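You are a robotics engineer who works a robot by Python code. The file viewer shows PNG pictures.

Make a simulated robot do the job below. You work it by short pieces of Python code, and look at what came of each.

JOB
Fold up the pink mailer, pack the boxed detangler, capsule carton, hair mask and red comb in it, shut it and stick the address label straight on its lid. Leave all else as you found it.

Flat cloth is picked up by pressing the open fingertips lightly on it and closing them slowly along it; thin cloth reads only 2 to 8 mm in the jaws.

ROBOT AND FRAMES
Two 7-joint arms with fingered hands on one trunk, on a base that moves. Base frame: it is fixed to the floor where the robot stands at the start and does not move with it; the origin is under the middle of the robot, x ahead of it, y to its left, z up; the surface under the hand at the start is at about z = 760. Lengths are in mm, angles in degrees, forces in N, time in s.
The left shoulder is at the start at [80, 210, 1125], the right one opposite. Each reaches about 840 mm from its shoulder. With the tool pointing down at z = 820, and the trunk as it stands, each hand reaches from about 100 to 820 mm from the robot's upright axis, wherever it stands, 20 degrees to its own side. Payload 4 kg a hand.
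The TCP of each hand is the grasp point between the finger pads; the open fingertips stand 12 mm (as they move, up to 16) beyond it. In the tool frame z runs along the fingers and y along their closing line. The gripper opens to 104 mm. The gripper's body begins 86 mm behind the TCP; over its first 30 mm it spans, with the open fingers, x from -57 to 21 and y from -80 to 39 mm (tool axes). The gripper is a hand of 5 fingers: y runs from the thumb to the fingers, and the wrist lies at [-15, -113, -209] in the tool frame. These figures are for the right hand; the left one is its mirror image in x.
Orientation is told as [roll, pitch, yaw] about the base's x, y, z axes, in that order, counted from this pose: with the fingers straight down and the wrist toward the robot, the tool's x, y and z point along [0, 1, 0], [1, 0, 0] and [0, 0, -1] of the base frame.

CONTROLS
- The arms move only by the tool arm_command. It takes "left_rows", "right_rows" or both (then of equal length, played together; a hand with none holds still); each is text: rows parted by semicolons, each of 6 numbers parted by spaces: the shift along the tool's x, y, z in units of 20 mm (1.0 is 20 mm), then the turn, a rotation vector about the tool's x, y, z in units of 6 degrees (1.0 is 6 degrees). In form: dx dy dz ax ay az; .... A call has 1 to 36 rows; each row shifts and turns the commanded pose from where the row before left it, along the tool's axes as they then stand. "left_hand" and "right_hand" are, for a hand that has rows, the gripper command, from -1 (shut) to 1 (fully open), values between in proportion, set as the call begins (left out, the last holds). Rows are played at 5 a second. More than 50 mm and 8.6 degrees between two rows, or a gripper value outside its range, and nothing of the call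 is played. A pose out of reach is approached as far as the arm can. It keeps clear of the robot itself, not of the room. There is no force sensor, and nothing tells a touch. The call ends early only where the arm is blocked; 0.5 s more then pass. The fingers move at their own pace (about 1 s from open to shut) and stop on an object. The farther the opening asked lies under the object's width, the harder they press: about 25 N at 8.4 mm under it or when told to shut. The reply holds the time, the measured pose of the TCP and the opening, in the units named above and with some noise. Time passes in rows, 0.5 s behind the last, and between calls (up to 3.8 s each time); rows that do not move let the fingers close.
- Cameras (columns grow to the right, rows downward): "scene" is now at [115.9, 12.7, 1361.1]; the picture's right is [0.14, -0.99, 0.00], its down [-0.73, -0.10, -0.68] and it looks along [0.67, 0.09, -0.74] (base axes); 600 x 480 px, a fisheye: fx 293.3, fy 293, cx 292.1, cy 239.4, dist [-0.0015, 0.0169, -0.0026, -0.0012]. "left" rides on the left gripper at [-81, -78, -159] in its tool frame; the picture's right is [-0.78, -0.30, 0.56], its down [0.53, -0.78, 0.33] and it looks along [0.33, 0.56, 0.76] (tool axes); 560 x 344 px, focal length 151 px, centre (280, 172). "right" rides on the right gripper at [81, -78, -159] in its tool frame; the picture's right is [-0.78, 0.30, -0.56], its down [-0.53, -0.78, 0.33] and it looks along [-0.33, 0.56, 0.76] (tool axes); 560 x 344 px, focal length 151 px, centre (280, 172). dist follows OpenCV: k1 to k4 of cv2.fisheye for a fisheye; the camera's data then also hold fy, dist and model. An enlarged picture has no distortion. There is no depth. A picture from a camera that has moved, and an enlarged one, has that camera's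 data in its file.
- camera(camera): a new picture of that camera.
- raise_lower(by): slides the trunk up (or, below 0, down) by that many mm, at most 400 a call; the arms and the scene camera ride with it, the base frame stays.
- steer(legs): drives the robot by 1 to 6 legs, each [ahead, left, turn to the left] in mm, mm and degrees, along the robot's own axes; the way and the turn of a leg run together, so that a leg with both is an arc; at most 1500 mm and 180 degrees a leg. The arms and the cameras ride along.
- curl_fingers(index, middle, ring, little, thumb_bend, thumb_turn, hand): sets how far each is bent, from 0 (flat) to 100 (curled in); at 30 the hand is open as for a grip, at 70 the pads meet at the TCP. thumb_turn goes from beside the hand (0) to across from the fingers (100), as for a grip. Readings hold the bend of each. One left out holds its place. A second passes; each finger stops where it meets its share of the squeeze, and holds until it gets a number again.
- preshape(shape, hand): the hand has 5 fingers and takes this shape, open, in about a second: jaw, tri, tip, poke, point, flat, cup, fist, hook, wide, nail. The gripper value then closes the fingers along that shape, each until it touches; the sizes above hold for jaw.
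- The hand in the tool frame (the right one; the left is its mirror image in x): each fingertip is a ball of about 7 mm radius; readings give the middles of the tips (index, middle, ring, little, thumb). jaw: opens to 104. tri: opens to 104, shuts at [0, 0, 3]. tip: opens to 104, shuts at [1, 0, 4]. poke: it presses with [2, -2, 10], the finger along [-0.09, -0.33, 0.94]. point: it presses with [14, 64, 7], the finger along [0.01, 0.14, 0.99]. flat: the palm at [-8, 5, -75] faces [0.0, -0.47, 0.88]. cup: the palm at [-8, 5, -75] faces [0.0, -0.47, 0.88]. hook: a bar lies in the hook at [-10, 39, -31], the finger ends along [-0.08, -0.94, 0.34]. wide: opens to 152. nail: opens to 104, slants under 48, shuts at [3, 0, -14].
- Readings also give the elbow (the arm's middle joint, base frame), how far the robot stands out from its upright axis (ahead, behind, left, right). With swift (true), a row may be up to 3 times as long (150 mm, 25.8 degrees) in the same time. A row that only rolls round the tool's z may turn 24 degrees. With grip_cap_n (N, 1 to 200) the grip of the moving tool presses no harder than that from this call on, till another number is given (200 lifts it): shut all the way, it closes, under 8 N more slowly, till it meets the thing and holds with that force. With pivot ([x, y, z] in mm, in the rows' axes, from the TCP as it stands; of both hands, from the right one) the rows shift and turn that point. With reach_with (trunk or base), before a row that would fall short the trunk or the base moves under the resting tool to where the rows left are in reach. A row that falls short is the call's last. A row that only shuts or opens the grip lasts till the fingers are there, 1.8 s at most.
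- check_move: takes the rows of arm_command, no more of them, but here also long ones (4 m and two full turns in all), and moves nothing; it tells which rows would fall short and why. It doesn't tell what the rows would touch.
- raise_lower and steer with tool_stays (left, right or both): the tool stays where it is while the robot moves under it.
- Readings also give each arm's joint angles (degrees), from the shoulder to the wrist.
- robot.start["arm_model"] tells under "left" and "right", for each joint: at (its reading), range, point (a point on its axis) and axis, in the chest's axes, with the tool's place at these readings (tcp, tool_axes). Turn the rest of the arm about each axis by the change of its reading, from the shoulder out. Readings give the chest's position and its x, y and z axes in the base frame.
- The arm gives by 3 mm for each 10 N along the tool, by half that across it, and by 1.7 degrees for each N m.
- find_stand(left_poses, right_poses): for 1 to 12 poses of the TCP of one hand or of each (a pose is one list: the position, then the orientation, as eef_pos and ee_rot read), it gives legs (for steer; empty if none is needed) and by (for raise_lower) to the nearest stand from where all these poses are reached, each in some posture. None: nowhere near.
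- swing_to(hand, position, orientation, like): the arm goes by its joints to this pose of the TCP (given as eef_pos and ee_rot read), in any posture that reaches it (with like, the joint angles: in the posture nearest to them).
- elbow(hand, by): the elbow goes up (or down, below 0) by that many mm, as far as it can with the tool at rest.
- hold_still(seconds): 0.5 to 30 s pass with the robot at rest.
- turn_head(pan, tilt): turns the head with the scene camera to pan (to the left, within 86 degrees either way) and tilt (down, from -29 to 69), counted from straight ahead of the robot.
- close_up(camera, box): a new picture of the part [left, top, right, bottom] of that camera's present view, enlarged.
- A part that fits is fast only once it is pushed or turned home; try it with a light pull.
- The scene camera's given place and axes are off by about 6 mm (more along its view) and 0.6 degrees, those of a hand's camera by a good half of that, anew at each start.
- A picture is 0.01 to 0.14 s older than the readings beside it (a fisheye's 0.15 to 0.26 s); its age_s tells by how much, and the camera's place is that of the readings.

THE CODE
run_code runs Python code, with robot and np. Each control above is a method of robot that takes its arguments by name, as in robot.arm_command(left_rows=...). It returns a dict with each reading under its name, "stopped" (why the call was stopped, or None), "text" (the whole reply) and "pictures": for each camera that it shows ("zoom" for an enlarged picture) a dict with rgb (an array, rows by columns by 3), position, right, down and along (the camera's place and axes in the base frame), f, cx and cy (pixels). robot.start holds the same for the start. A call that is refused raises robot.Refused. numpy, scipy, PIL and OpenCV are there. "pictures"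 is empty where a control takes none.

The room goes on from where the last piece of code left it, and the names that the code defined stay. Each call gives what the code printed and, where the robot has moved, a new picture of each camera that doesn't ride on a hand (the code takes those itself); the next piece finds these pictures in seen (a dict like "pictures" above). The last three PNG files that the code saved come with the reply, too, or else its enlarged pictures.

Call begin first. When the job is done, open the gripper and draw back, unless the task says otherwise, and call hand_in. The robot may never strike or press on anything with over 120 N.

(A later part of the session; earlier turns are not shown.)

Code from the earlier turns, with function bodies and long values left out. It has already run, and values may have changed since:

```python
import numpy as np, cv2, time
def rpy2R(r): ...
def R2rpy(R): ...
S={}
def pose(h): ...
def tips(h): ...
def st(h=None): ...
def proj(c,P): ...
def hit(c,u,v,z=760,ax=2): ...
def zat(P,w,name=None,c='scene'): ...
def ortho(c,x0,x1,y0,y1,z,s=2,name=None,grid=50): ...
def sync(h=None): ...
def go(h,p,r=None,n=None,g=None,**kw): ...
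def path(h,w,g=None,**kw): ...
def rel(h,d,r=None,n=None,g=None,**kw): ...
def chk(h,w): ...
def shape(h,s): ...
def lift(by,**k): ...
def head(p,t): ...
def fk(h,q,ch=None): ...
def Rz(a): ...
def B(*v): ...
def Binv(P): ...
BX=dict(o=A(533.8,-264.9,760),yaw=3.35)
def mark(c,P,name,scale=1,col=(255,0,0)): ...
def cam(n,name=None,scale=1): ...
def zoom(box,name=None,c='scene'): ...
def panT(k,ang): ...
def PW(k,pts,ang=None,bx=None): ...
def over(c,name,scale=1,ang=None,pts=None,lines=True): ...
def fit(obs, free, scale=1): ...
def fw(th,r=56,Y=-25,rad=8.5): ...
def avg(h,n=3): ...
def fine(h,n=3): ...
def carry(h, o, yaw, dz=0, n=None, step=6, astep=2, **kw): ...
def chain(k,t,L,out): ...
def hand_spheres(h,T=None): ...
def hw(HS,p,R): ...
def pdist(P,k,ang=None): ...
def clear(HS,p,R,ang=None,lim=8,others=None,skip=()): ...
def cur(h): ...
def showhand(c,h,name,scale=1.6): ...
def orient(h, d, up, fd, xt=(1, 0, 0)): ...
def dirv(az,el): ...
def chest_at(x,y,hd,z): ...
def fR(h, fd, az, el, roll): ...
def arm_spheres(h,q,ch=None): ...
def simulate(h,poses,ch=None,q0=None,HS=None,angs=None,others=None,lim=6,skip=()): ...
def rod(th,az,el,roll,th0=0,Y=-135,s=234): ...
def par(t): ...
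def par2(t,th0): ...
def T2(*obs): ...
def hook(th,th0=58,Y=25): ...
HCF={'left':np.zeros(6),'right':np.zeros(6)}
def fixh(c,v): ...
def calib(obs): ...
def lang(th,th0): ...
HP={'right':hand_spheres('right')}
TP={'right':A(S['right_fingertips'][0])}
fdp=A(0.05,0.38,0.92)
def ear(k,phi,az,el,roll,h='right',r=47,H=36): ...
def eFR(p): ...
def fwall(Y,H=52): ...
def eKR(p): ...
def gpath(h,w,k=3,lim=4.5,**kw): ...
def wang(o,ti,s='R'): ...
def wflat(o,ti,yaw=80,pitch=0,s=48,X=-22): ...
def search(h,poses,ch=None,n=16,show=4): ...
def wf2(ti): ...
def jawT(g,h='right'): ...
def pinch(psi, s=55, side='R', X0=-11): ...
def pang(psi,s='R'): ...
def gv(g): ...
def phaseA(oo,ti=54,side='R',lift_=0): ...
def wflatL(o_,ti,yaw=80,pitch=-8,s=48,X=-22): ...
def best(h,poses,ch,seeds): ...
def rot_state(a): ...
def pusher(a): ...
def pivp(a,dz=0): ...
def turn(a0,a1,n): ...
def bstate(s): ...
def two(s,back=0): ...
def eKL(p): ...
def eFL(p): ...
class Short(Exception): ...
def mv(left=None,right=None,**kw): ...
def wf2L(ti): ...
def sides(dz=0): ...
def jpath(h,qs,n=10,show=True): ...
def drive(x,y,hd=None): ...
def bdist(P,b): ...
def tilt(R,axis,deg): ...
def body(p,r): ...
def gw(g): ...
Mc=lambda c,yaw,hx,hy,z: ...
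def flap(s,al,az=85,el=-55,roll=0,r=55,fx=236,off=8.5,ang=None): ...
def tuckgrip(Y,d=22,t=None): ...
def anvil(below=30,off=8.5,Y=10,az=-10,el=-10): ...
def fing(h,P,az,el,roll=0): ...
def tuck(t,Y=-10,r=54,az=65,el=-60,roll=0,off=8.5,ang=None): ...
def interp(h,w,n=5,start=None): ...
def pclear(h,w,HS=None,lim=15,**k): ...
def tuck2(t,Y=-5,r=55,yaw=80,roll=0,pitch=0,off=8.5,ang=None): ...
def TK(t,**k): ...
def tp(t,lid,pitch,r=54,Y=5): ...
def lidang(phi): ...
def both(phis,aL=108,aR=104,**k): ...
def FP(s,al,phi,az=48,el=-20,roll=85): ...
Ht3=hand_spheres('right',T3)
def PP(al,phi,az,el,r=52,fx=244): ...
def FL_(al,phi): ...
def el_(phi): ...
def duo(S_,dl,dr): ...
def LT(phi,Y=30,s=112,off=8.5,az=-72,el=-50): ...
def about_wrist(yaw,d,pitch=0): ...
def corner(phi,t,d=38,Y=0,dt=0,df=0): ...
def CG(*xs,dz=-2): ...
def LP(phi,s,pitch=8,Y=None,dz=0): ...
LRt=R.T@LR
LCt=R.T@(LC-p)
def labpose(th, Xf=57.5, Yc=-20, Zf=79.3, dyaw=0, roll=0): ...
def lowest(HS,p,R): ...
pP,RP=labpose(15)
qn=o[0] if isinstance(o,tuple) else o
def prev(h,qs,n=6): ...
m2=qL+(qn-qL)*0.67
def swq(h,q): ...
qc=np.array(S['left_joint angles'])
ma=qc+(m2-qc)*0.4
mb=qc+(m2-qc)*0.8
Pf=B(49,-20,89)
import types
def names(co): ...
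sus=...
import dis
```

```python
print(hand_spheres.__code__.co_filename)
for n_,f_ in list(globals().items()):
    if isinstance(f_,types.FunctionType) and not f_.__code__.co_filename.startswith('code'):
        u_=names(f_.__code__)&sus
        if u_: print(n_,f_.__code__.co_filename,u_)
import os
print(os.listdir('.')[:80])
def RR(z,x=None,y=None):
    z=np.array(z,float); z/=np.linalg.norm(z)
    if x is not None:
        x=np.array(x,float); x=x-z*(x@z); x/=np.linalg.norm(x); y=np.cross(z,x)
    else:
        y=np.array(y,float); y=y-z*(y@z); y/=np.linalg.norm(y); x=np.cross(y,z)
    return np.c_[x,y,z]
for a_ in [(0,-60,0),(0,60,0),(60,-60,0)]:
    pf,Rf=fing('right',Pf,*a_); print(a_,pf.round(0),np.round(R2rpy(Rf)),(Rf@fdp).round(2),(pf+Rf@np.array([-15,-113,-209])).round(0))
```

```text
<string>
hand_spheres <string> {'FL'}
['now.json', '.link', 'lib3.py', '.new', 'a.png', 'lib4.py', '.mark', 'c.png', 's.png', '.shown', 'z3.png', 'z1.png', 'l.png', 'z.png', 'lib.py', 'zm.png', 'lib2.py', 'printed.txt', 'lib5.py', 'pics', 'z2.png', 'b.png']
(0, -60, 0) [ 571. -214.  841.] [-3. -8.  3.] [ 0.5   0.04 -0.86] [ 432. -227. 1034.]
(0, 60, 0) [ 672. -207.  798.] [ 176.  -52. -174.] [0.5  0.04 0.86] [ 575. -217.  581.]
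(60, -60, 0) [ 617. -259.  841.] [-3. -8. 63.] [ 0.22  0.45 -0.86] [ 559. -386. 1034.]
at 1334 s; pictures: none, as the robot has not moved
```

```python
FL=[(47,27,15),(48,29,15),(46,27,15),(40,24,14),(50,35,19)]
def world(HS,p,R):
    sp=HS[0].copy(); sp[:,:3]=p+sp[:,:3]@R.T; return sp
def hh(HSa,pa,Ra,HSb,pb,Rb):
    a=world(HSa,pa,Ra); b=world(HSb,pb,Rb)
    d=np.linalg.norm(a[:,None,:3]-b[None,:,:3],axis=2)-a[:,None,3]-b[None,:,3]
    i,j=np.unravel_index(d.argmin(),d.shape); return round(d.min()),str(HSa[1][i]),str(HSb[1][j])
chS=chest_at(0,-250,0,1200)
for a_ in [(60,-60,0),(70,-50,0),(50,-50,0),(80,-55,0),(50,-50,-30),(50,-50,30)]:
    pf,Rf=fing('right',Pf,*a_); print(a_,hh(HP['right'],pf,Rf,Ht3,pP,RP),lowest(HP['right'],pf,Rf)[:2])
    search('right',[(pf,Rf),(pf+[0,0,60],Rf)],ch=chS,n=12,show=2)
search('left',[(pP,RP),(pP+[0,0,50],RP),(pP+[-60,0,0],RP)],ch=chS,n=12,show=2)
```

```text
(60, -60, 0) (51, 'thumb1', 'midT') [('idxT', np.float64(3.0), [49.0, -20.0, 89.0]), ('idx2', np.float64(7.7), [49.0, -21.0, 94.0])]
  mg 53 [15, 53, -55, 55, 69, -55, -45] elb [ 299. -535. 1011.] [ 311. -544. 1030.]
  mg 44 [4, 46, -28, 55, 51, -64, -51] elb [ 280. -486.  980.] [ 295. -490.  994.]
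(70, -50, 0) (60, 'thumbT', 'midT') [('idxT', np.float64(3.0), [49.0, -20.0, 89.0]), ('idx2', np.float64(7.4), [48.0, -22.0, 94.0])]
  mg 39 [18, 64, -83, 41, -57, 46, 101] elb [ 327. -562. 1067.] [ 333. -583. 1098.]
  mg 39 [5, 49, -25, 41, -110, 64, 104] elb [ 291. -488.  990.] [ 298. -495.  999.]
(50, -50, 0) (41, 'cam', 'lit0') [('idxT', np.float64(3.0), [49.0, -20.0, 89.0]), ('idx2', np.float64(7.4), [48.0, -22.0, 94.0])]
  mg 58 [11, 36, -35, 66, 52, -50, -44] elb [ 234. -504.  947.] [ 250. -509.  959.]
  mg 55 [7, 34, -27, 66, 49, -52, -46] elb [ 230. -489.  943.] [ 245. -493.  953.]
(80, -55, 0) (66, 'thumbT', 'midT') [('idxT', np.float64(3.0), [49.0, -20.0, 89.0]), ('idx2', np.float64(7.6), [49.0, -22.0, 94.0])]
  mg 20 [7, 69, -79, 22, -56, 61, 91] elb [ 352. -513. 1089.] [ 355. -539. 1115.]
  mg 20 [2, 62, -33, 22, -100, 69, 93] elb [ 334. -479. 1045.] [ 337. -493. 1052.]
(50, -50, -30) (53, 'idx0', 'mid2') [('idxT', np.float64(3.0), [49.0, -20.0, 89.0]), ('idx2', np.float64(7.3), [47.0, -21.0, 94.0])]
  mg 53 [12, 45, -40, 55, 68, -54, -80] elb [ 272. -515.  978.] [ 285. -523.  992.]
  mg 53 [11, 44, -37, 55, 66, -55, -80] elb [ 270. -509.  975.] [ 283. -517.  988.]
(50, -50, 30) (22, 'thumb1', 'midT') [('idxT', np.float64(3.0), [49.0, -20.0, 89.0]), ('idx2', np.float64(7.3), [48.0, -22.0, 93.0])]
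  mg 58 [13, 32, -41, 74, 36, -48, 1] elb [ 216. -505.  937.] [ 234. -509.  948.]
  mg 55 [5, 29, -28, 74, 33, -51, -4] elb [ 206. -481.  929.] [ 225. -482.  939.]
  mg 52 [1, 5, -41, 65, 52, 62, -45] elb [ 87. -28. 900.] [ 28. -29. 904.]
  mg 50 [-23, 4, -15, 65, 48, 60, -43] elb [ 80. -36. 900.] [ 39. -16. 903.]
at 1334 s; pictures: none, as the robot has not moved
```

```python
drive(0,-250,0)
sync()
shape('right','point')
st()
head(5,55)
cs=cam('scene','s.png',2)
```

```text
left [502.8, -33.5, 1100.3] [1.9, -86.0, -4.8] gap 0.0 q [-0.5, -12.8, 5.7, 88.4, -8.3, 48.2, 11.1] elb [-5.9, -35.2, 1057.5]
right [374.2, -476.9, 1059.6] [0.3, -14.7, 16.9] gap 61.9 q [48.2, -11.4, -15.7, 133.7, 34.5, -85.5, -41.4] elb [21.5, -399.9, 1053.0]
t 1336.4 stopped None base [-2.2, -244.2, 0.1] chest [-0.0, -245.8, 1346.4]
left [501.7, -32.4, 1100.8] [0.8, -86.1, -3.7] gap 0.0 q [-0.5, -12.8, 5.7, 88.4, -8.4, 48.2, 11.1] elb [-5.9, -35.2, 1057.5]
right [374.5, -474.8, 1058.9] [0.2, -14.7, 16.9] gap 0.0 q [48.1, -11.5, -15.7, 133.7, 34.4, -85.5, -41.4] elb [21.0, -399.9, 1056.8]
t 1338.0 stopped None base [-2.2, -244.2, 0.1] chest [0.5, -243.3, 1346.4]
at 1339 s; pictures: scene, s.png
```

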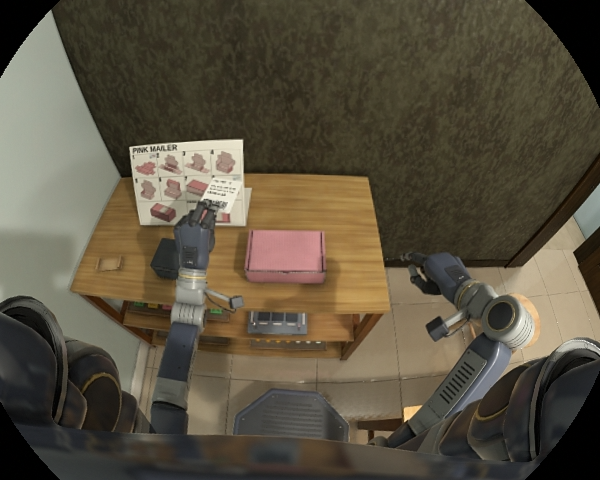

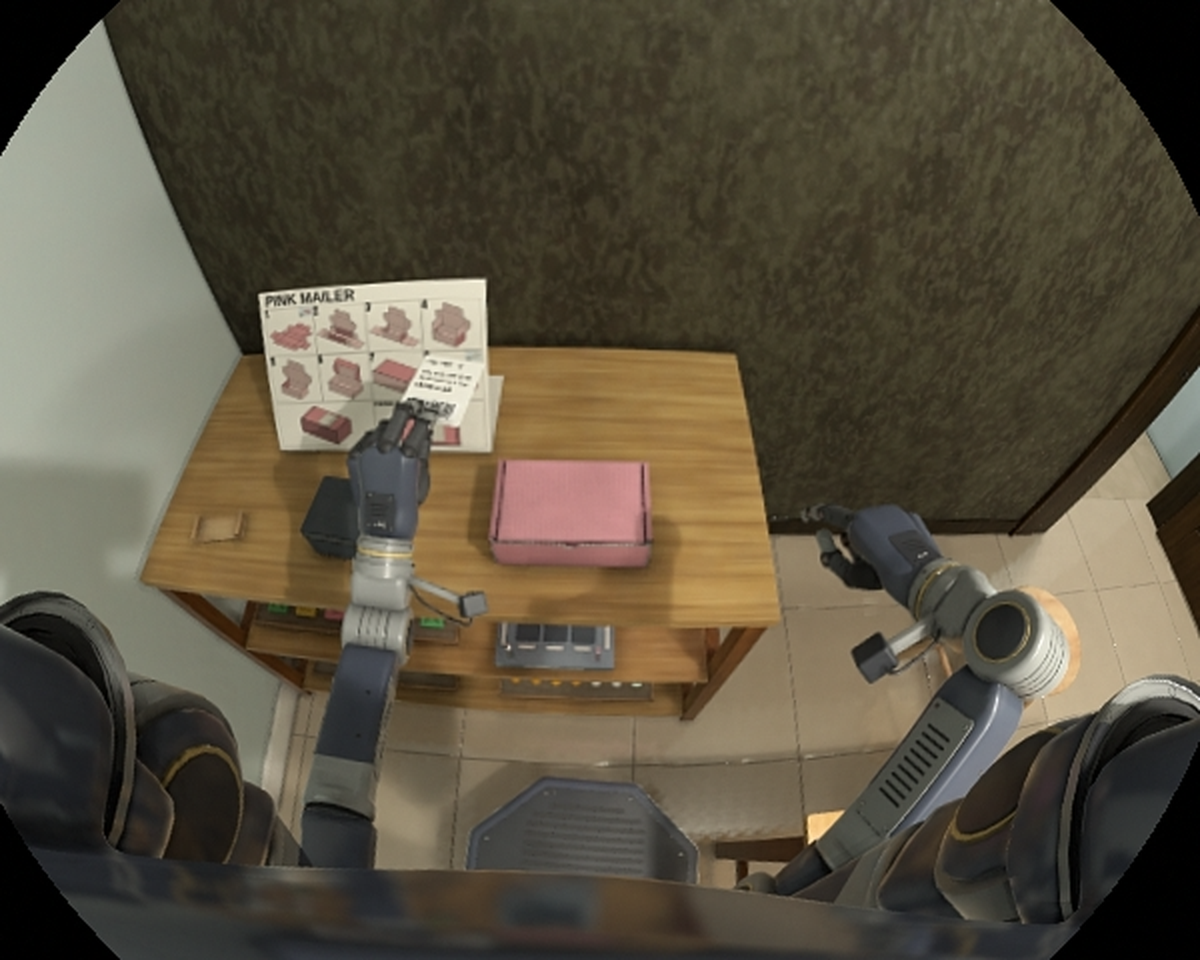

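```python
lift(-146); sync()
zb=zat(B(0,0,79),110,'z.png')
pts=np.array([B(x,y,79) for x in (-67,73) for y in (-105,105)]+[B(x,y,79) for x in (-57.5,57.5) for y in (-58,18)])
mark(zb,pts,'zm.png')
ortho(zb,470,700,-320,-40,839,3,'o.png')
```

```text
left [501.8, -32.9, 955.9] [0.7, -86.0, -3.5] gap 0.0 q [-0.4, -12.8, 5.6, 88.3, -8.3, 48.1, 11.1] elb [-8.8, -36.6, 914.8]
right [373.6, -474.8, 914.4] [0.2, -14.7, 16.9] gap 0.0 q [48.0, -11.4, -15.6, 133.6, 34.5, -85.4, -41.4] elb [21.3, -395.6, 910.6]
t 1341.5 stopped None base [-2.2, -244.2, 0.1] chest [0.2, -243.3, 1201.1]
at 1341 s; pictures: scene, z.png, zm.png, o.png
```

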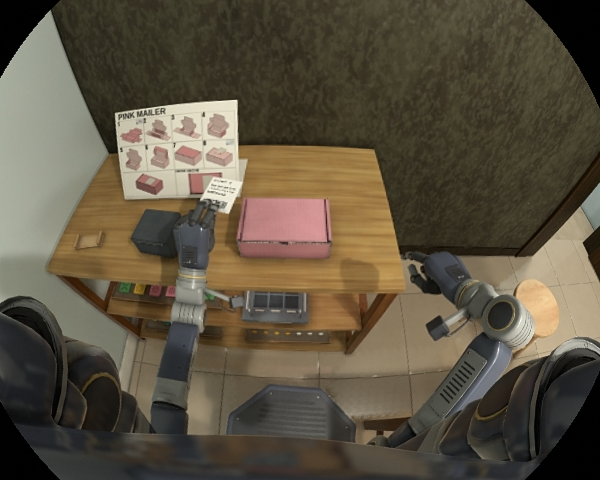

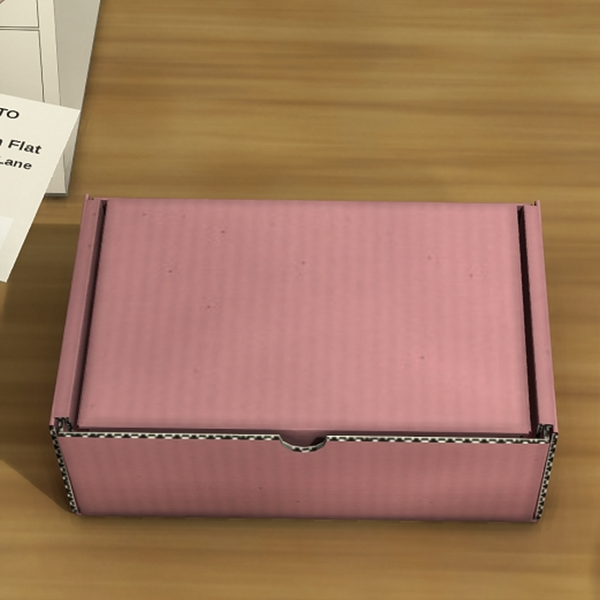

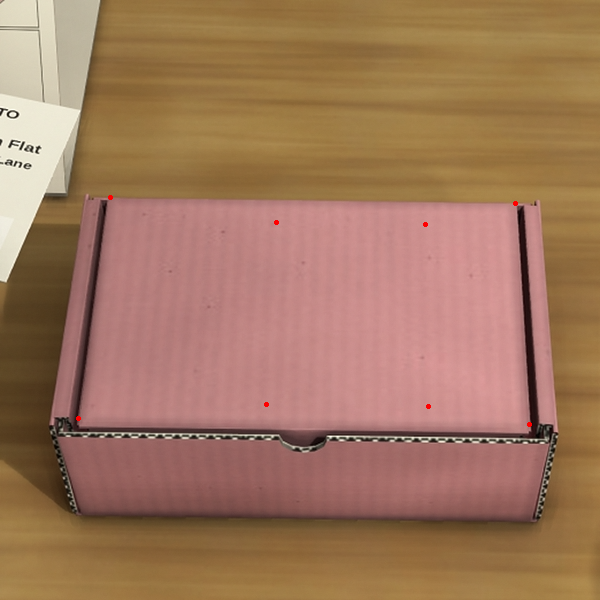

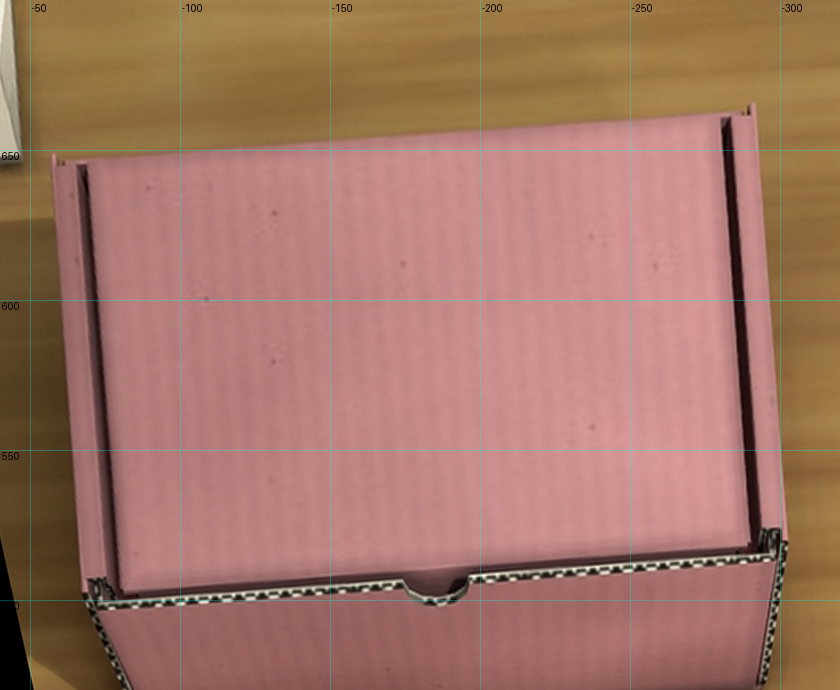

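```python
BX['yaw']=4.2
pP,RP=labpose(15,Xf=58)
w=[(pP+[-10,0,85],RP),(pP+[0,0,35],RP)]
print(chk('left',w)['text'][:300])
pclear('left',w,HS=Ht3)
path('left',w)
fine('left')
st('left')
z1=zoom([235,140,385,250],'z1.png','left')
z2=zat(B(0,-20,110),90,'z2.png')
```

```text
every row is in reach
left fingertips at the last pose, as now bent (base frame): [[546.0, -210.0, 904.0], [545.0, -193.0, 905.0], [474.0, -182.0, 911.0], [469.0, -171.0, 910.0], [543.0, -202.0, 895.0]]
every row is in reach
left fingertips at the last pose, as now bent (base frame): [[546.0, -210.0, 904.0], [545.0, -193.0, 905.0], [474.0, -182.0, 911.0], [469.0, -171.0, 910.0], [543.0, -202.0, 895.0]]
left [543.0, -203.1, 900.4] [-12.9, -75.0, 17.1] err [ 2.  -0.5 -1.6] aerr [ 0.2 -0.2 -0.1] gap 0.0
left [540.7, -203.1, 901.3] [-14.5, -74.8, 18.7] err [-0.3 -0.5 -0.7] aerr [-0.2 -0.1 -0. ] gap 0.0
left [540.7, -203.1, 901.3] [-14.5, -74.8, 18.7] gap 0.0 q [0.8, 3.7, -41.4, 72.9, 54.2, 58.0, -51.2] elb [83.0, -17.7, 898.5]
t 1346.3 stopped None base [-2.2, -244.2, 0.1] chest [0.3, -244.2, 1201.3]
at 1346 s; pictures: scene, z1.png, z2.png
```

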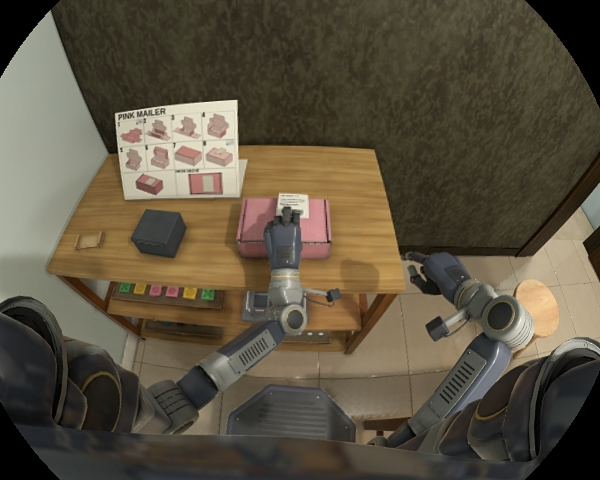

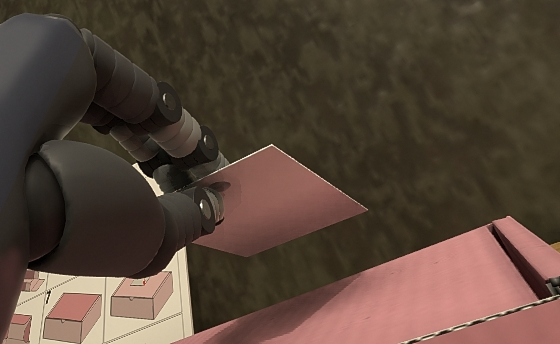

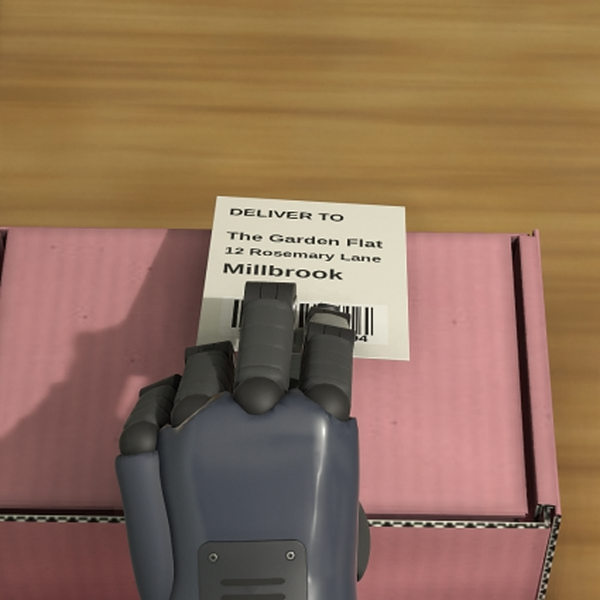

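```python
from scipy.optimize import least_squares
from scipy.spatial.transform import Rotation as Ro
CN={'NR':(-57.5,-38),'FR':(57.5,-38),'FL':(57.5,38),'NL':(-57.5,38)}
def fitlab(obs):
    p_,R_=pose('left'); c0=p_+R_@LCt; L0=R_@LRt
    def mk(x): return c0+x[:3], L0@Ro.from_rotvec(np.radians(x[3:])).as_matrix()
    def res(x):
        c_,L_=mk(x); out=[]
        for cam_,n_,u_,v_ in obs:
            out+=list(np.array(proj(cam_,c_+L_@np.array([*CN[n_],0.]))).ravel()[:2]-[u_,v_])
        return np.array(out)
    s=least_squares(res,np.zeros(6)); c_,L_=mk(s.x)
    print('d',s.x.round(1),'res',s.fun.round(1))
    for n_ in CN: print(n_,np.round(Binv(c_+L_@np.array([*CN[n_],0.])),1))
    e=Ro.from_matrix(Rz(-BX['yaw'])@L_).as_euler('xyz',degrees=True); print('roll,pitch,yaw rel box',e.round(1))
    return R_.T@(c_-p_),R_.T@L_
h1=fixh(z1,HCF['left'])
LCt2,LRt2=fitlab([(h1,'NR',272,144),(h1,'FR',368,210),(h1,'FL',247,257),(z2,'NR',410,360),(z2,'FR',406,207),(z2,'FL',217,196)])
print(LCt2.round(1),LRt2.round(3))
```

```text
d [ 3.2 -0.  -2.   2.3  3.2 -0.9] res [ 0.7 -0.6  0.6 -0.1  0.6 -0.9 -0.9  0.3 -1.1 -0.2  0.2  0.5]
NR [-50.4 -57.8 143.2]
FR [ 58.9 -59.7 107.6]
FL [ 61.   16.2 109.9]
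NL [-48.3  18.1 145.6]
roll,pitch,yaw rel box [ 1.8 18.1 -1. ]
[-0.1 -2.  50.6] [[-0.004  0.995 -0.103]
 [-0.059  0.102  0.993]
 [ 0.998  0.01   0.059]]
at 1346 s; pictures: none, as the robot has not moved
```

```python
LCt,LRt=LCt2,LRt2
pP,RP=labpose(17.5,Xf=58.5)
print(lowest(Ht3,pP,RP))
go('left',pP+[0,0,9],RP,step=8); fine('left')
pf,Rf=fing('right',B(51,-20,79+7+2.5),58,-58,0)
w=[(np.array([470,-420,950.]),rpy2R([0,-12,40])),(pf+[0,-30,90],Rf),(pf+[0,0,45],Rf)]
print(chk('right',w)['text'][:200])
pclear('right',w,HS=HP['right'],lim=25,others=cur('left'))
```

```text
[('thumb1', np.float64(8.8), [-75.0, -22.0, 98.0]), ('thumb1', np.float64(9.0), [-63.0, -22.0, 98.0]), ('thumb2', np.float64(10.0), [-63.0, -22.0, 98.0])]
left [537.4, -203.4, 880.5] [-21.1, -74.4, 26.7] err [-1.5 -0.1  0.7] aerr [-0.1  0.4  0.1] gap 0.0
left [538.6, -202.5, 878.1] [-21.6, -74.8, 27.2] err [-0.3  0.8 -1.7] aerr [ 0.  -0.   0.1] gap 0.0
every row is in reach
right fingertips at the last pose, as now bent (base frame): [[635.0, -196.0, 893.0], [615.0, -274.0, 939.0], [626.0, -285.0, 945.0], [637.0, -290.0, 950.0], [613.0, -224.0, 914.0]]
every row is in reach
right fingertips at the last pose, as now bent (base frame): [[635.0, -196.0, 893.0], [615.0, -274.0, 939.0], [626.0, -285.0, 945.0], [637.0, -290.0, 950.0], [613.0, -224.0, 914.
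at 1350 s; pictures: scene
```

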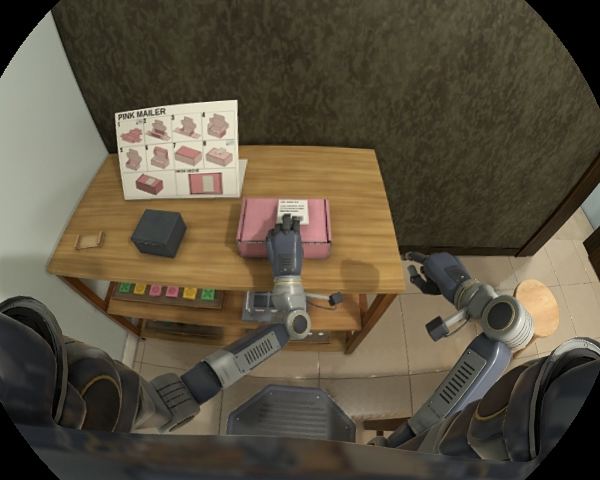

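```python
path('right',w); fine('right')
z1=zoom([235,140,385,250],'z1.png','left')
z2=zat(B(0,-20,90),90,'z2.png')
z3=zat(B(10,-20,90),100,'z3.png','right')
```

```text
right [618.2, -257.3, 883.5] [-2.6, -9.8, 61.1] err [1.1 0.4 0. ] aerr [ 0.1 -0.2 -0. ] gap 0.0
right [616.3, -257.6, 885.4] [-2.5, -9.2, 61.0] err [-0.8  0.1  1.9] aerr [-0.3  0.2 -0.1] gap 0.0
at 1357 s; pictures: scene, z1.png, z2.png, z3.png
```

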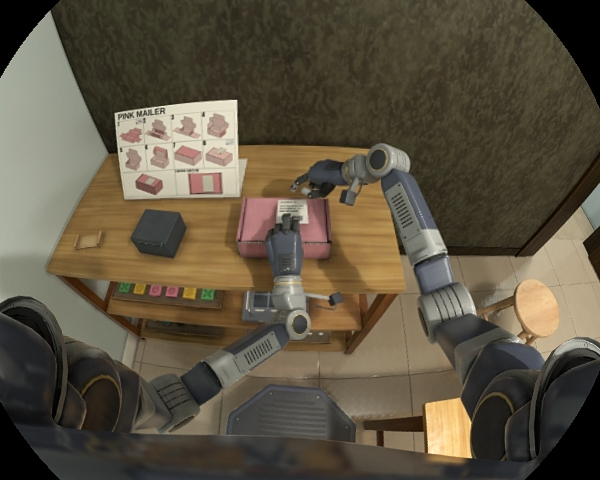

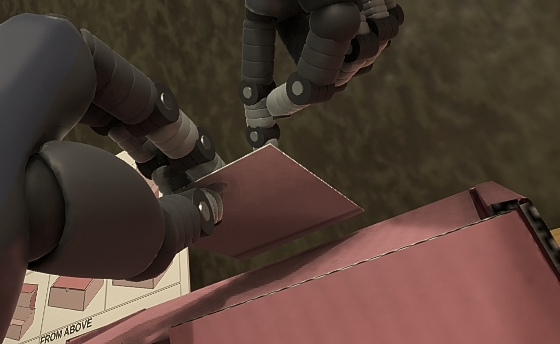

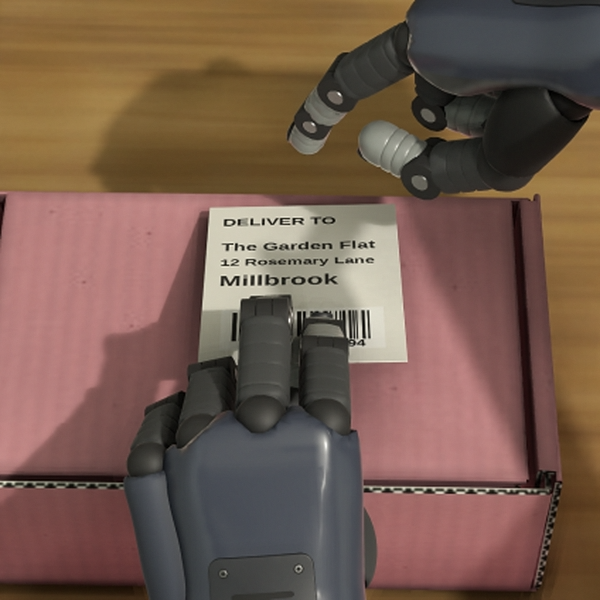

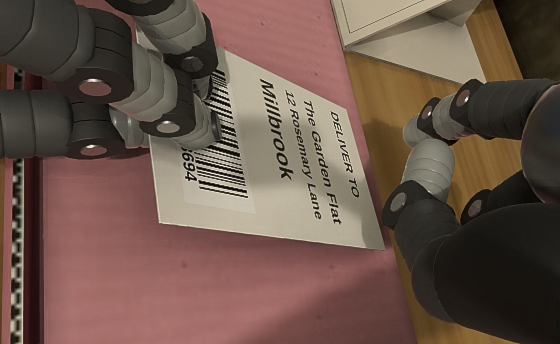

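```python
print(HCF.keys())
h1=fixh(z1,HCF['left']); h3=fixh(z3,HCF['right'])
LCt2,LRt2=fitlab([(h1,'NR',271,144),(h1,'FR',364,210),(h1,'FL',243,259),(z2,'NR',408,362),(z2,'FR',397,205),(z2,'FL',209,207),(h3,'NR',159,223),(h3,'FR',385,250),(h3,'FL',346,108)])
print(LCt2.round(1),LRt2.round(3))
for u_,v_ in [(5,194),(513,201),(528,479)]: print(Binv(hit(z2,u_,v_,839)).round(1))
st('left'); print(tips('left')[[0,1,4]].round(1))
```

```text
dict_keys(['left', 'right'])
d [-1.3  0.5  1.6 -0.9 -0.5  0.8] res [-0.8 -2.1 -0.7 -1.1 -0.7 -2.  -1.5  3.3 -3.9 -0.7 -1.4 -0.6  1.8  1.4
 -1.5  1.6 -0.1  5.6]
NR [-52.  -57.6 122.9]
FR [ 57.9 -55.4  89.3]
FL [56.2 20.6 88.6]
NL [-53.8  18.4 122.1]
roll,pitch,yaw rel box [-0.6 17.   1.1]
[ 0.4 -0.7 48.9] [[ 0.009  0.996 -0.087]
 [-0.049  0.087  0.995]
 [ 0.999 -0.004  0.05 ]]
[ 70.6 106.4  79. ]
[  70.4 -106.1   79. ]
[ -70.8 -104.9   79. ]
left [538.6, -202.7, 878.4] [-21.5, -74.8, 27.3] gap 0.0 q [-2.1, 6.2, -42.5, 66.2, 56.8, 65.5, -48.3] elb [96.4, -17.9, 900.1]
t 1356.7 stopped None base [-2.2, -244.2, 0.1] chest [1.6, -244.2, 1199.3]
[[ 544.2 -208.9  882.4]
 [ 540.9 -192.6  882.1]
 [ 539.9 -202.6  872.9]]
at 1357 s; pictures: none, as the robot has not moved
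```

```python
LCt,LRt=LCt2,LRt2
pP,RP=labpose(17,Xf=57.5,dyaw=-0.3)
go('left',pP+[0,0,4],RP,n=4)
pm,Rm=avg('left') if isinstance(avg('left'),tuple) else (None,None)
print(pm-pP if pm is not None else '')
z1=zoom([235,140,385,250],'z1.png','left')
z2=zat(B(0,-20,90),90,'z2.png')
z3=zat(B(10,-20,90),100,'z3.png','right')
```

```text
left [539.2, -202.7, 872.1] [-19.8, -75.3, 23.8] err [ 0.2 -0.  -0.7] aerr [ 0.  -0.3 -0.3] gap 0.0
[ 0.18001245 -0.01074153  3.05667018]
at 1361 s; pictures: scene, z1.png, z2.png, z3.png
```

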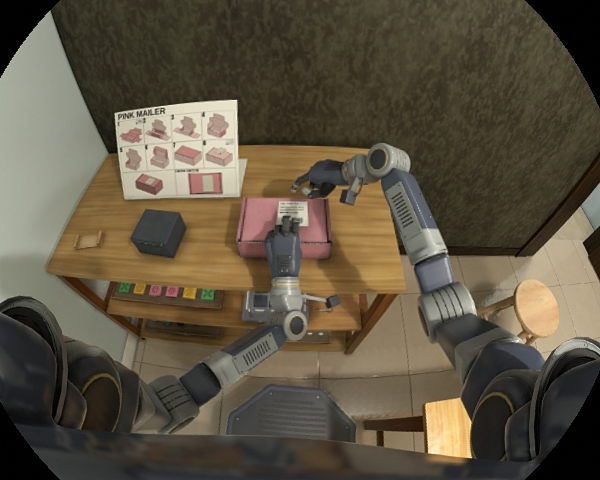

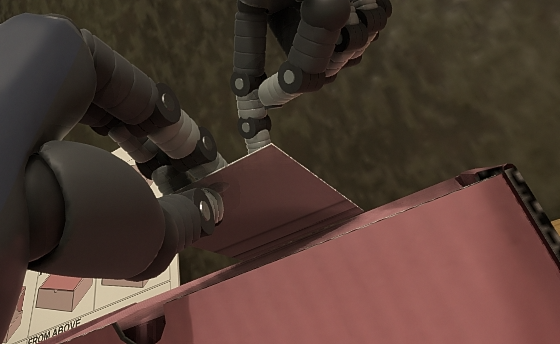

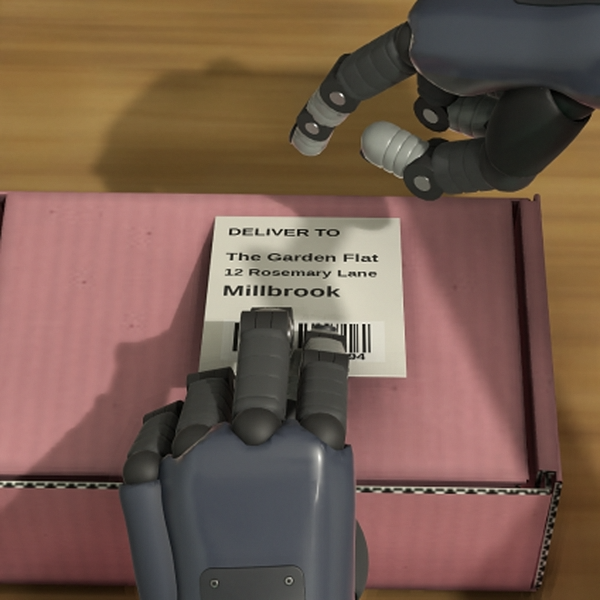

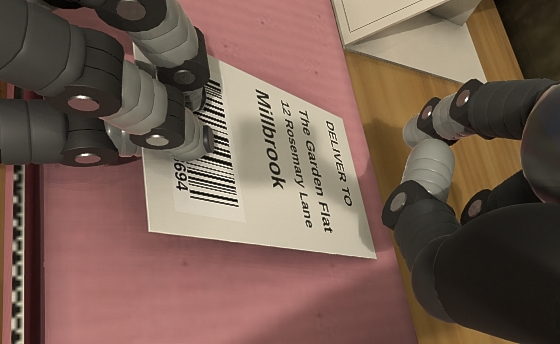

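```python
go('left',pP+[0,0,-0.5],RP,n=3)
pf,Rf=fing('right',B(51,-20,88.5),58,-58,0)
go('right',pf+[0,0,10],Rf,step=8); fine('right')
print(Binv(tips('right')[0]).round(1))
z2=zat(B(0,-20,90),90,'z2.png')
z3=zat(B(10,-20,90),100,'z3.png','right')
```

```text
left [539.0, -204.0, 868.7] [-19.8, -75.2, 23.9] err [-0.  -1.3  0.4] aerr [-0.  -0.2 -0.2] gap 0.0
right [614.9, -257.1, 848.7] [-2.3, -9.2, 61.0] err [-2.2  0.6  0.2] aerr [-0.3  0.3 -0.1] gap 0.0
right [617.3, -257.0, 847.8] [-2.4, -9.8, 61.0] err [ 0.2  0.7 -0.7] aerr [ 0.2 -0.  -0.1] gap 0.0
[ 51.8 -21.3  97.9]
at 1365 s; pictures: scene, z2.png, z3.png
```

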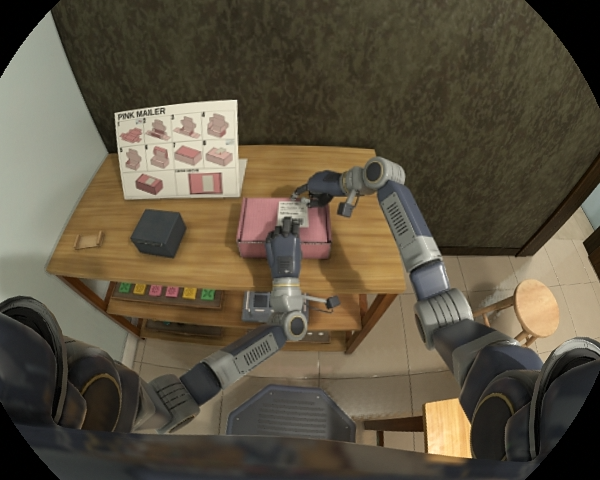

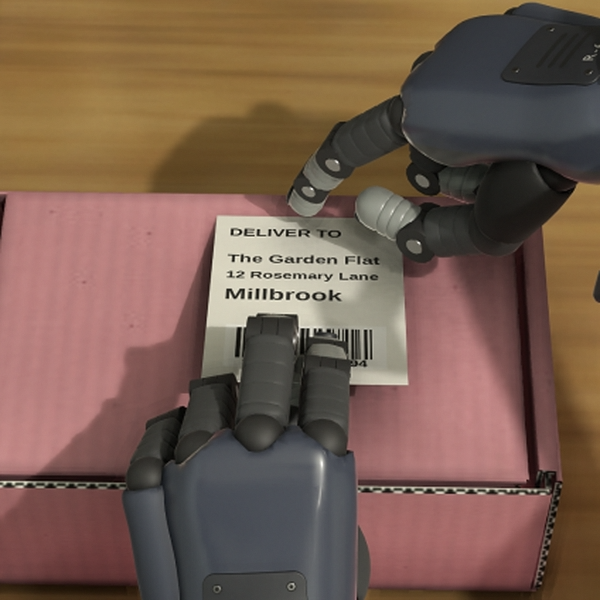

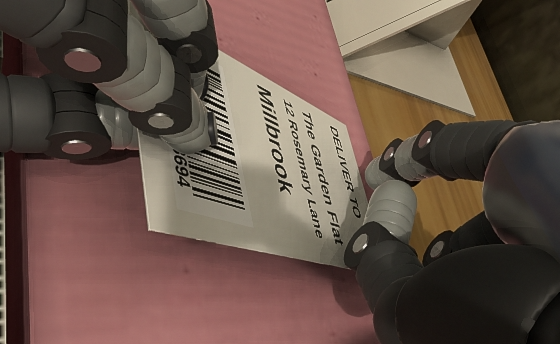

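```python
print(Binv(hit(z2,217,215,839.3)).round(1))
pf,Rf=fing('right',B(47,-21,88.5),58,-58,0)
go('right',pf+[0,0,5],Rf,n=2)
for dz in [1,-1.5,-3]:
    go('right',pf+[0,0,dz],Rf,n=2)
    print(dz,Binv(tips('right')[0]).round(1),S['right_bend'][0])
z2=zat(B(0,-20,90),90,'z2.png')
z3=zat(B(10,-20,90),100,'z3.png','right')
```

```text
[60.  17.1 79.3]
right [613.1, -259.6, 842.8] [-2.4, -9.8, 61.0] err [-0.1 -0.6 -0.7] aerr [ 0.2 -0.  -0.1] gap 0.0
right [613.4, -258.4, 838.7] [-2.4, -9.9, 61.0] err [ 0.2  0.6 -0.8] aerr [ 0.3 -0.1 -0.1] gap 0.0
1 [ 47.8 -21.3  89. ] 29.0
right [612.2, -259.1, 838.3] [-2.4, -10.3, 60.9] err [-1.  -0.1  1.3] aerr [ 0.7 -0.3 -0.2] gap 0.0
-1.5 [ 46.6 -20.9  90.4] 28.0
right [614.3, -259.4, 837.2] [-2.3, -10.3, 60.9] err [ 1.1 -0.4  1.7] aerr [ 0.7 -0.2 -0.2] gap 0.0
-3 [ 48.7 -21.3  89.4] 28.0
at 1369 s; pictures: scene, z2.png, z3.png
```

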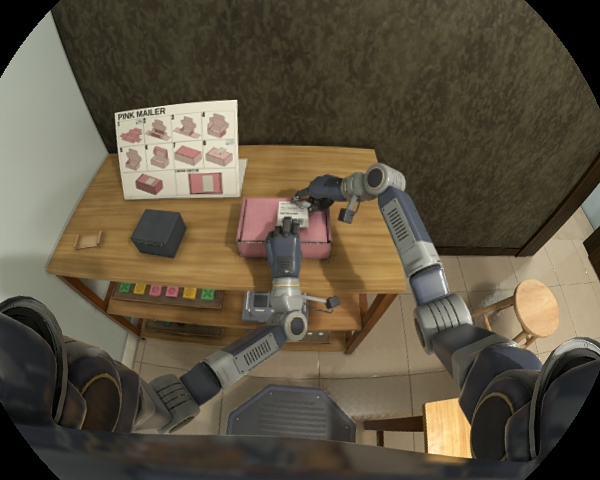

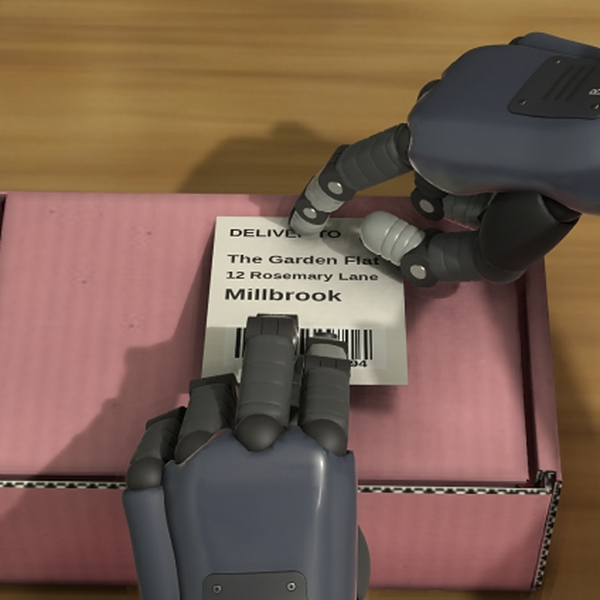

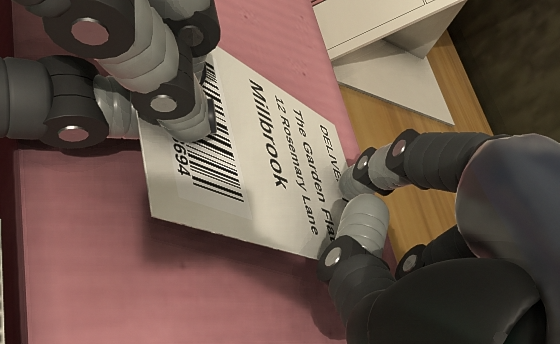

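```python
def curl(h,**k):
    r=robot.curl_fingers(hand=h,**k)
    for k_,v_ in r.items():
        if k_!='pictures': S[k_]=v_
    print(S[h+'_bend'],r['stopped'])
curl('left',index=52,middle=52)
print(np.array([Binv(t_) for t_ in tips('left')]).round(1))
print(Binv(tips('right')[0]).round(1))
z2=zat(B(0,-20,90),90,'z2.png')
z3=zat(B(-10,-20,90),100,'z3.png','right')
```

```text
[62.0, 61.0, 100.0, 100.0, 70.0, 100.0] None
[[ -36.6  -29.4  123.3]
 [ -37.6  -11.5  127.2]
 [-110.6    4.1  117. ]
 [-114.4   15.9  116.2]
 [ -43.8  -20.8  102.2]]
[ 48.7 -21.7  87.6]
at 1370 s; pictures: scene, z2.png, z3.png
```

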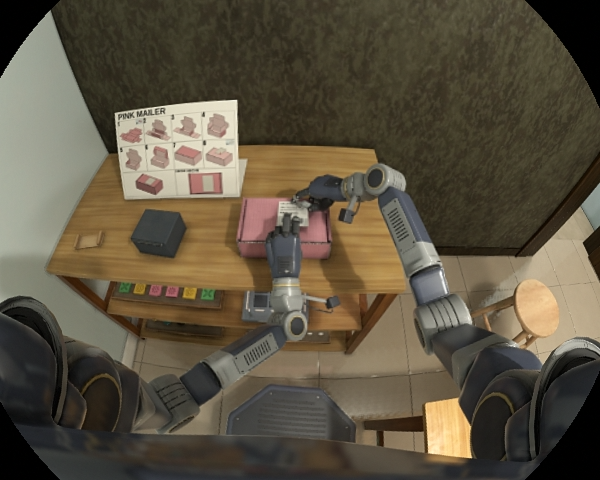

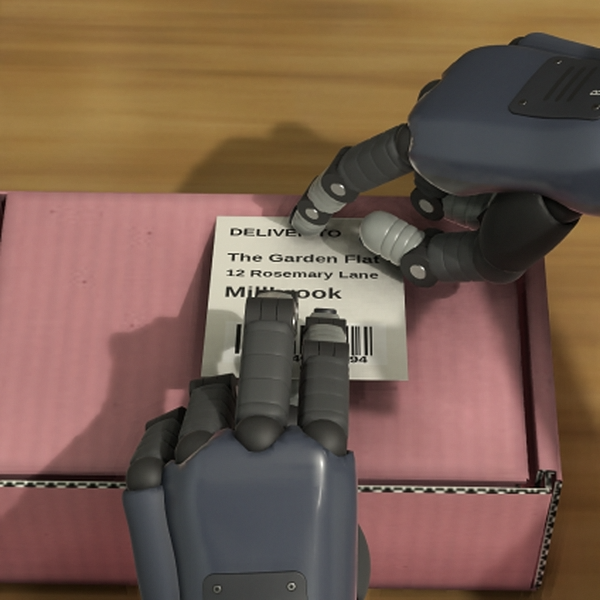

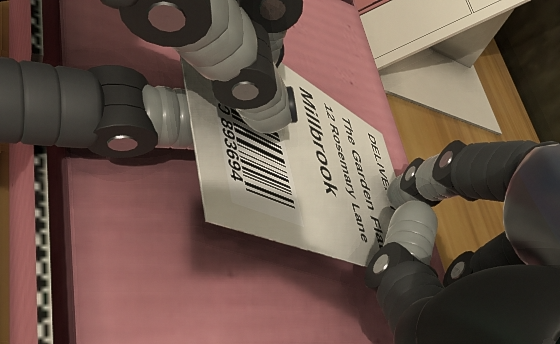

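```python
bx=Rz(BX['yaw'])[:,0]
rel('right',[0,0,-1.0],n=1)
rel('left',-bx*3+[0,0,-4],n=3)
rel('left',-bx*7,n=4)
print(np.array([Binv(t_) for t_ in tips('left')[[0,1,4]]]).round(1)); print(Binv(tips('right')[0]).round(1))
z2=zat(B(0,-20,90),90,'z2.png')
z3=zat(B(-10,-20,90),100,'z3.png','right')
```

```text
right [613.4, -258.5, 836.3] [-2.3, -10.6, 60.9] err [0.2 0.5 1.8] aerr [ 1.  -0.3 -0.2] gap 95.9
left [536.1, -203.9, 864.0] [-19.8, -75.3, 23.8] err [ 0.1 -1.  -0.3] aerr [ 0.  -0.3 -0.3] gap 19.9
left [527.8, -203.3, 863.9] [-19.8, -75.3, 23.8] err [-1.2  0.1 -0.4] aerr [ 0.  -0.3 -0.3] gap 19.9
[[-44.9 -28.4 129.6]
 [-45.5 -10.  130.5]
 [-54.6 -19.2  97.5]]
[ 47.4 -21.5  86.7]
at 1373 s; pictures: scene, z2.png, z3.png
```

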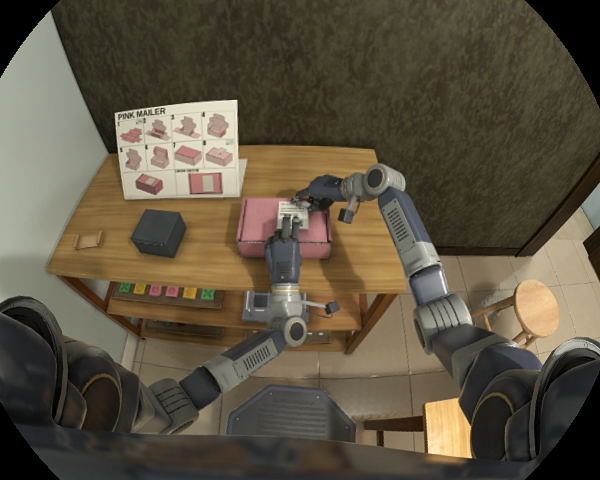

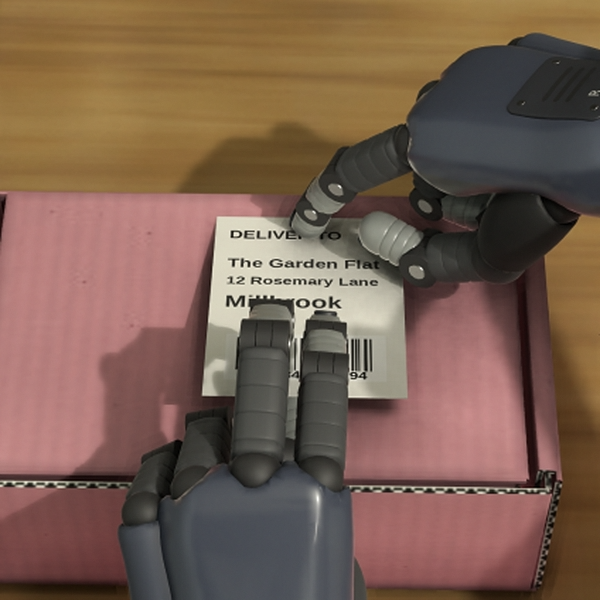

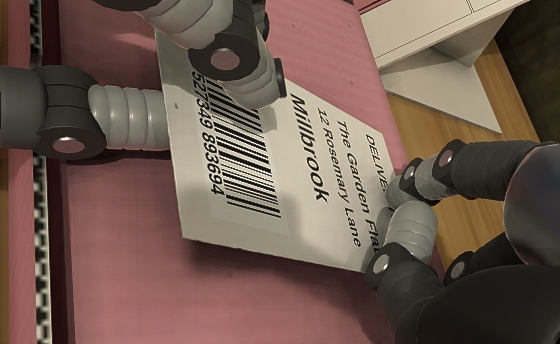

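```python
rel('right',[0,0,-1.0],n=1)
rel('left',-bx*16,n=8)
print(np.array([Binv(t_) for t_ in tips('left')[[0,1,4]]]).round(1)); print(Binv(tips('right')[0]).round(1))
z2=zat(B(0,-20,90),90,'z2.png')
z3=zat(B(-10,-20,90),100,'z3.png','right')
```

```text
right [613.6, -258.6, 836.1] [-2.3, -10.7, 60.9] err [0.4 0.4 2.6] aerr [ 1.1 -0.4 -0.2] gap 0.0
left [515.1, -204.8, 864.2] [-19.8, -75.1, 23.7] err [ 2.  -0.2 -0.1] aerr [-0.1 -0.1 -0.4] gap 21.1
[[-57.4 -23.3 132.6]
 [-57.5  -6.5 131.3]
 [-67.6 -19.3  98.6]]
[ 47.6 -21.1  84.7]
at 1375 s; pictures: scene, z2.png, z3.png
```

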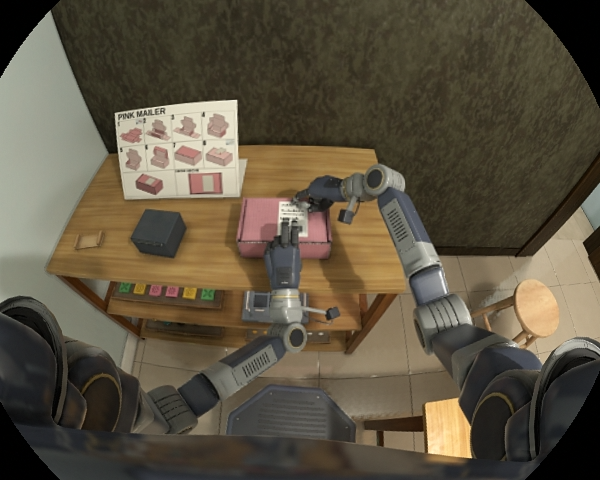

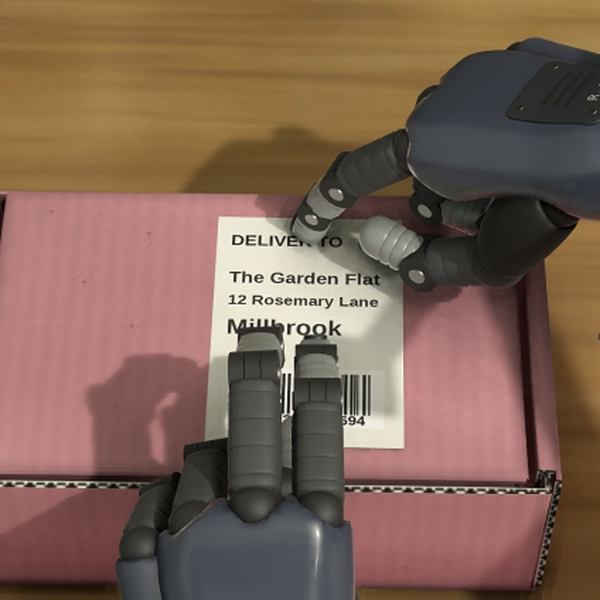

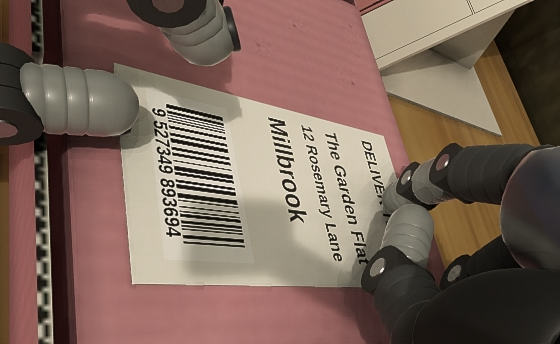

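```python
rel('left',-bx*20+[0,0,30],n=3)
p_,R_=pose('left')
w=[(np.array([440,-100,930.]),R_),(np.array([420,20,950.]),R_)]
if 'every row' in chk('left',w)['text']: path('left',w)
rel('right',[0,0,15],n=4)
rel('right',[20,-25,40],n=3)
z2=zat(B(0,0,79),105,'z2.png')
ortho(z2,470,700,-320,-40,839,3,'o.png')
```

```text
left [494.7, -206.3, 893.0] [-19.6, -75.1, 23.6] err [ 1.6 -0.2 -1.3] aerr [-0.  -0.1 -0.3] gap 21.1
every row is in reach
left fingertips at the last pose, as now bent (base frame): [[432.0, 18.0, 977.0], [431.0, 35.0, 976.0], [354.0, 41.0, 957.0], [349.0, 52.0, 956.0], [423.0, 21.0, 943.0]]
left [422.7, 20.5, 949.3] [-19.7, -75.1, 23.5] err [ 2.7  0.5 -0.7] aerr [-0.  -0.  -0.2] gap 21.1
right [611.9, -258.1, 849.5] [-2.5, -9.9, 61.0] err [-1.3  0.9  1. ] aerr [ 0.3 -0.2 -0.1] gap 0.1
right [635.0, -284.4, 889.4] [-2.4, -9.8, 61.0] err [ 1.8 -0.4  0.9] aerr [ 0.2 -0.  -0.1] gap 0.1
at 1382 s; pictures: scene, z2.png, o.png
```

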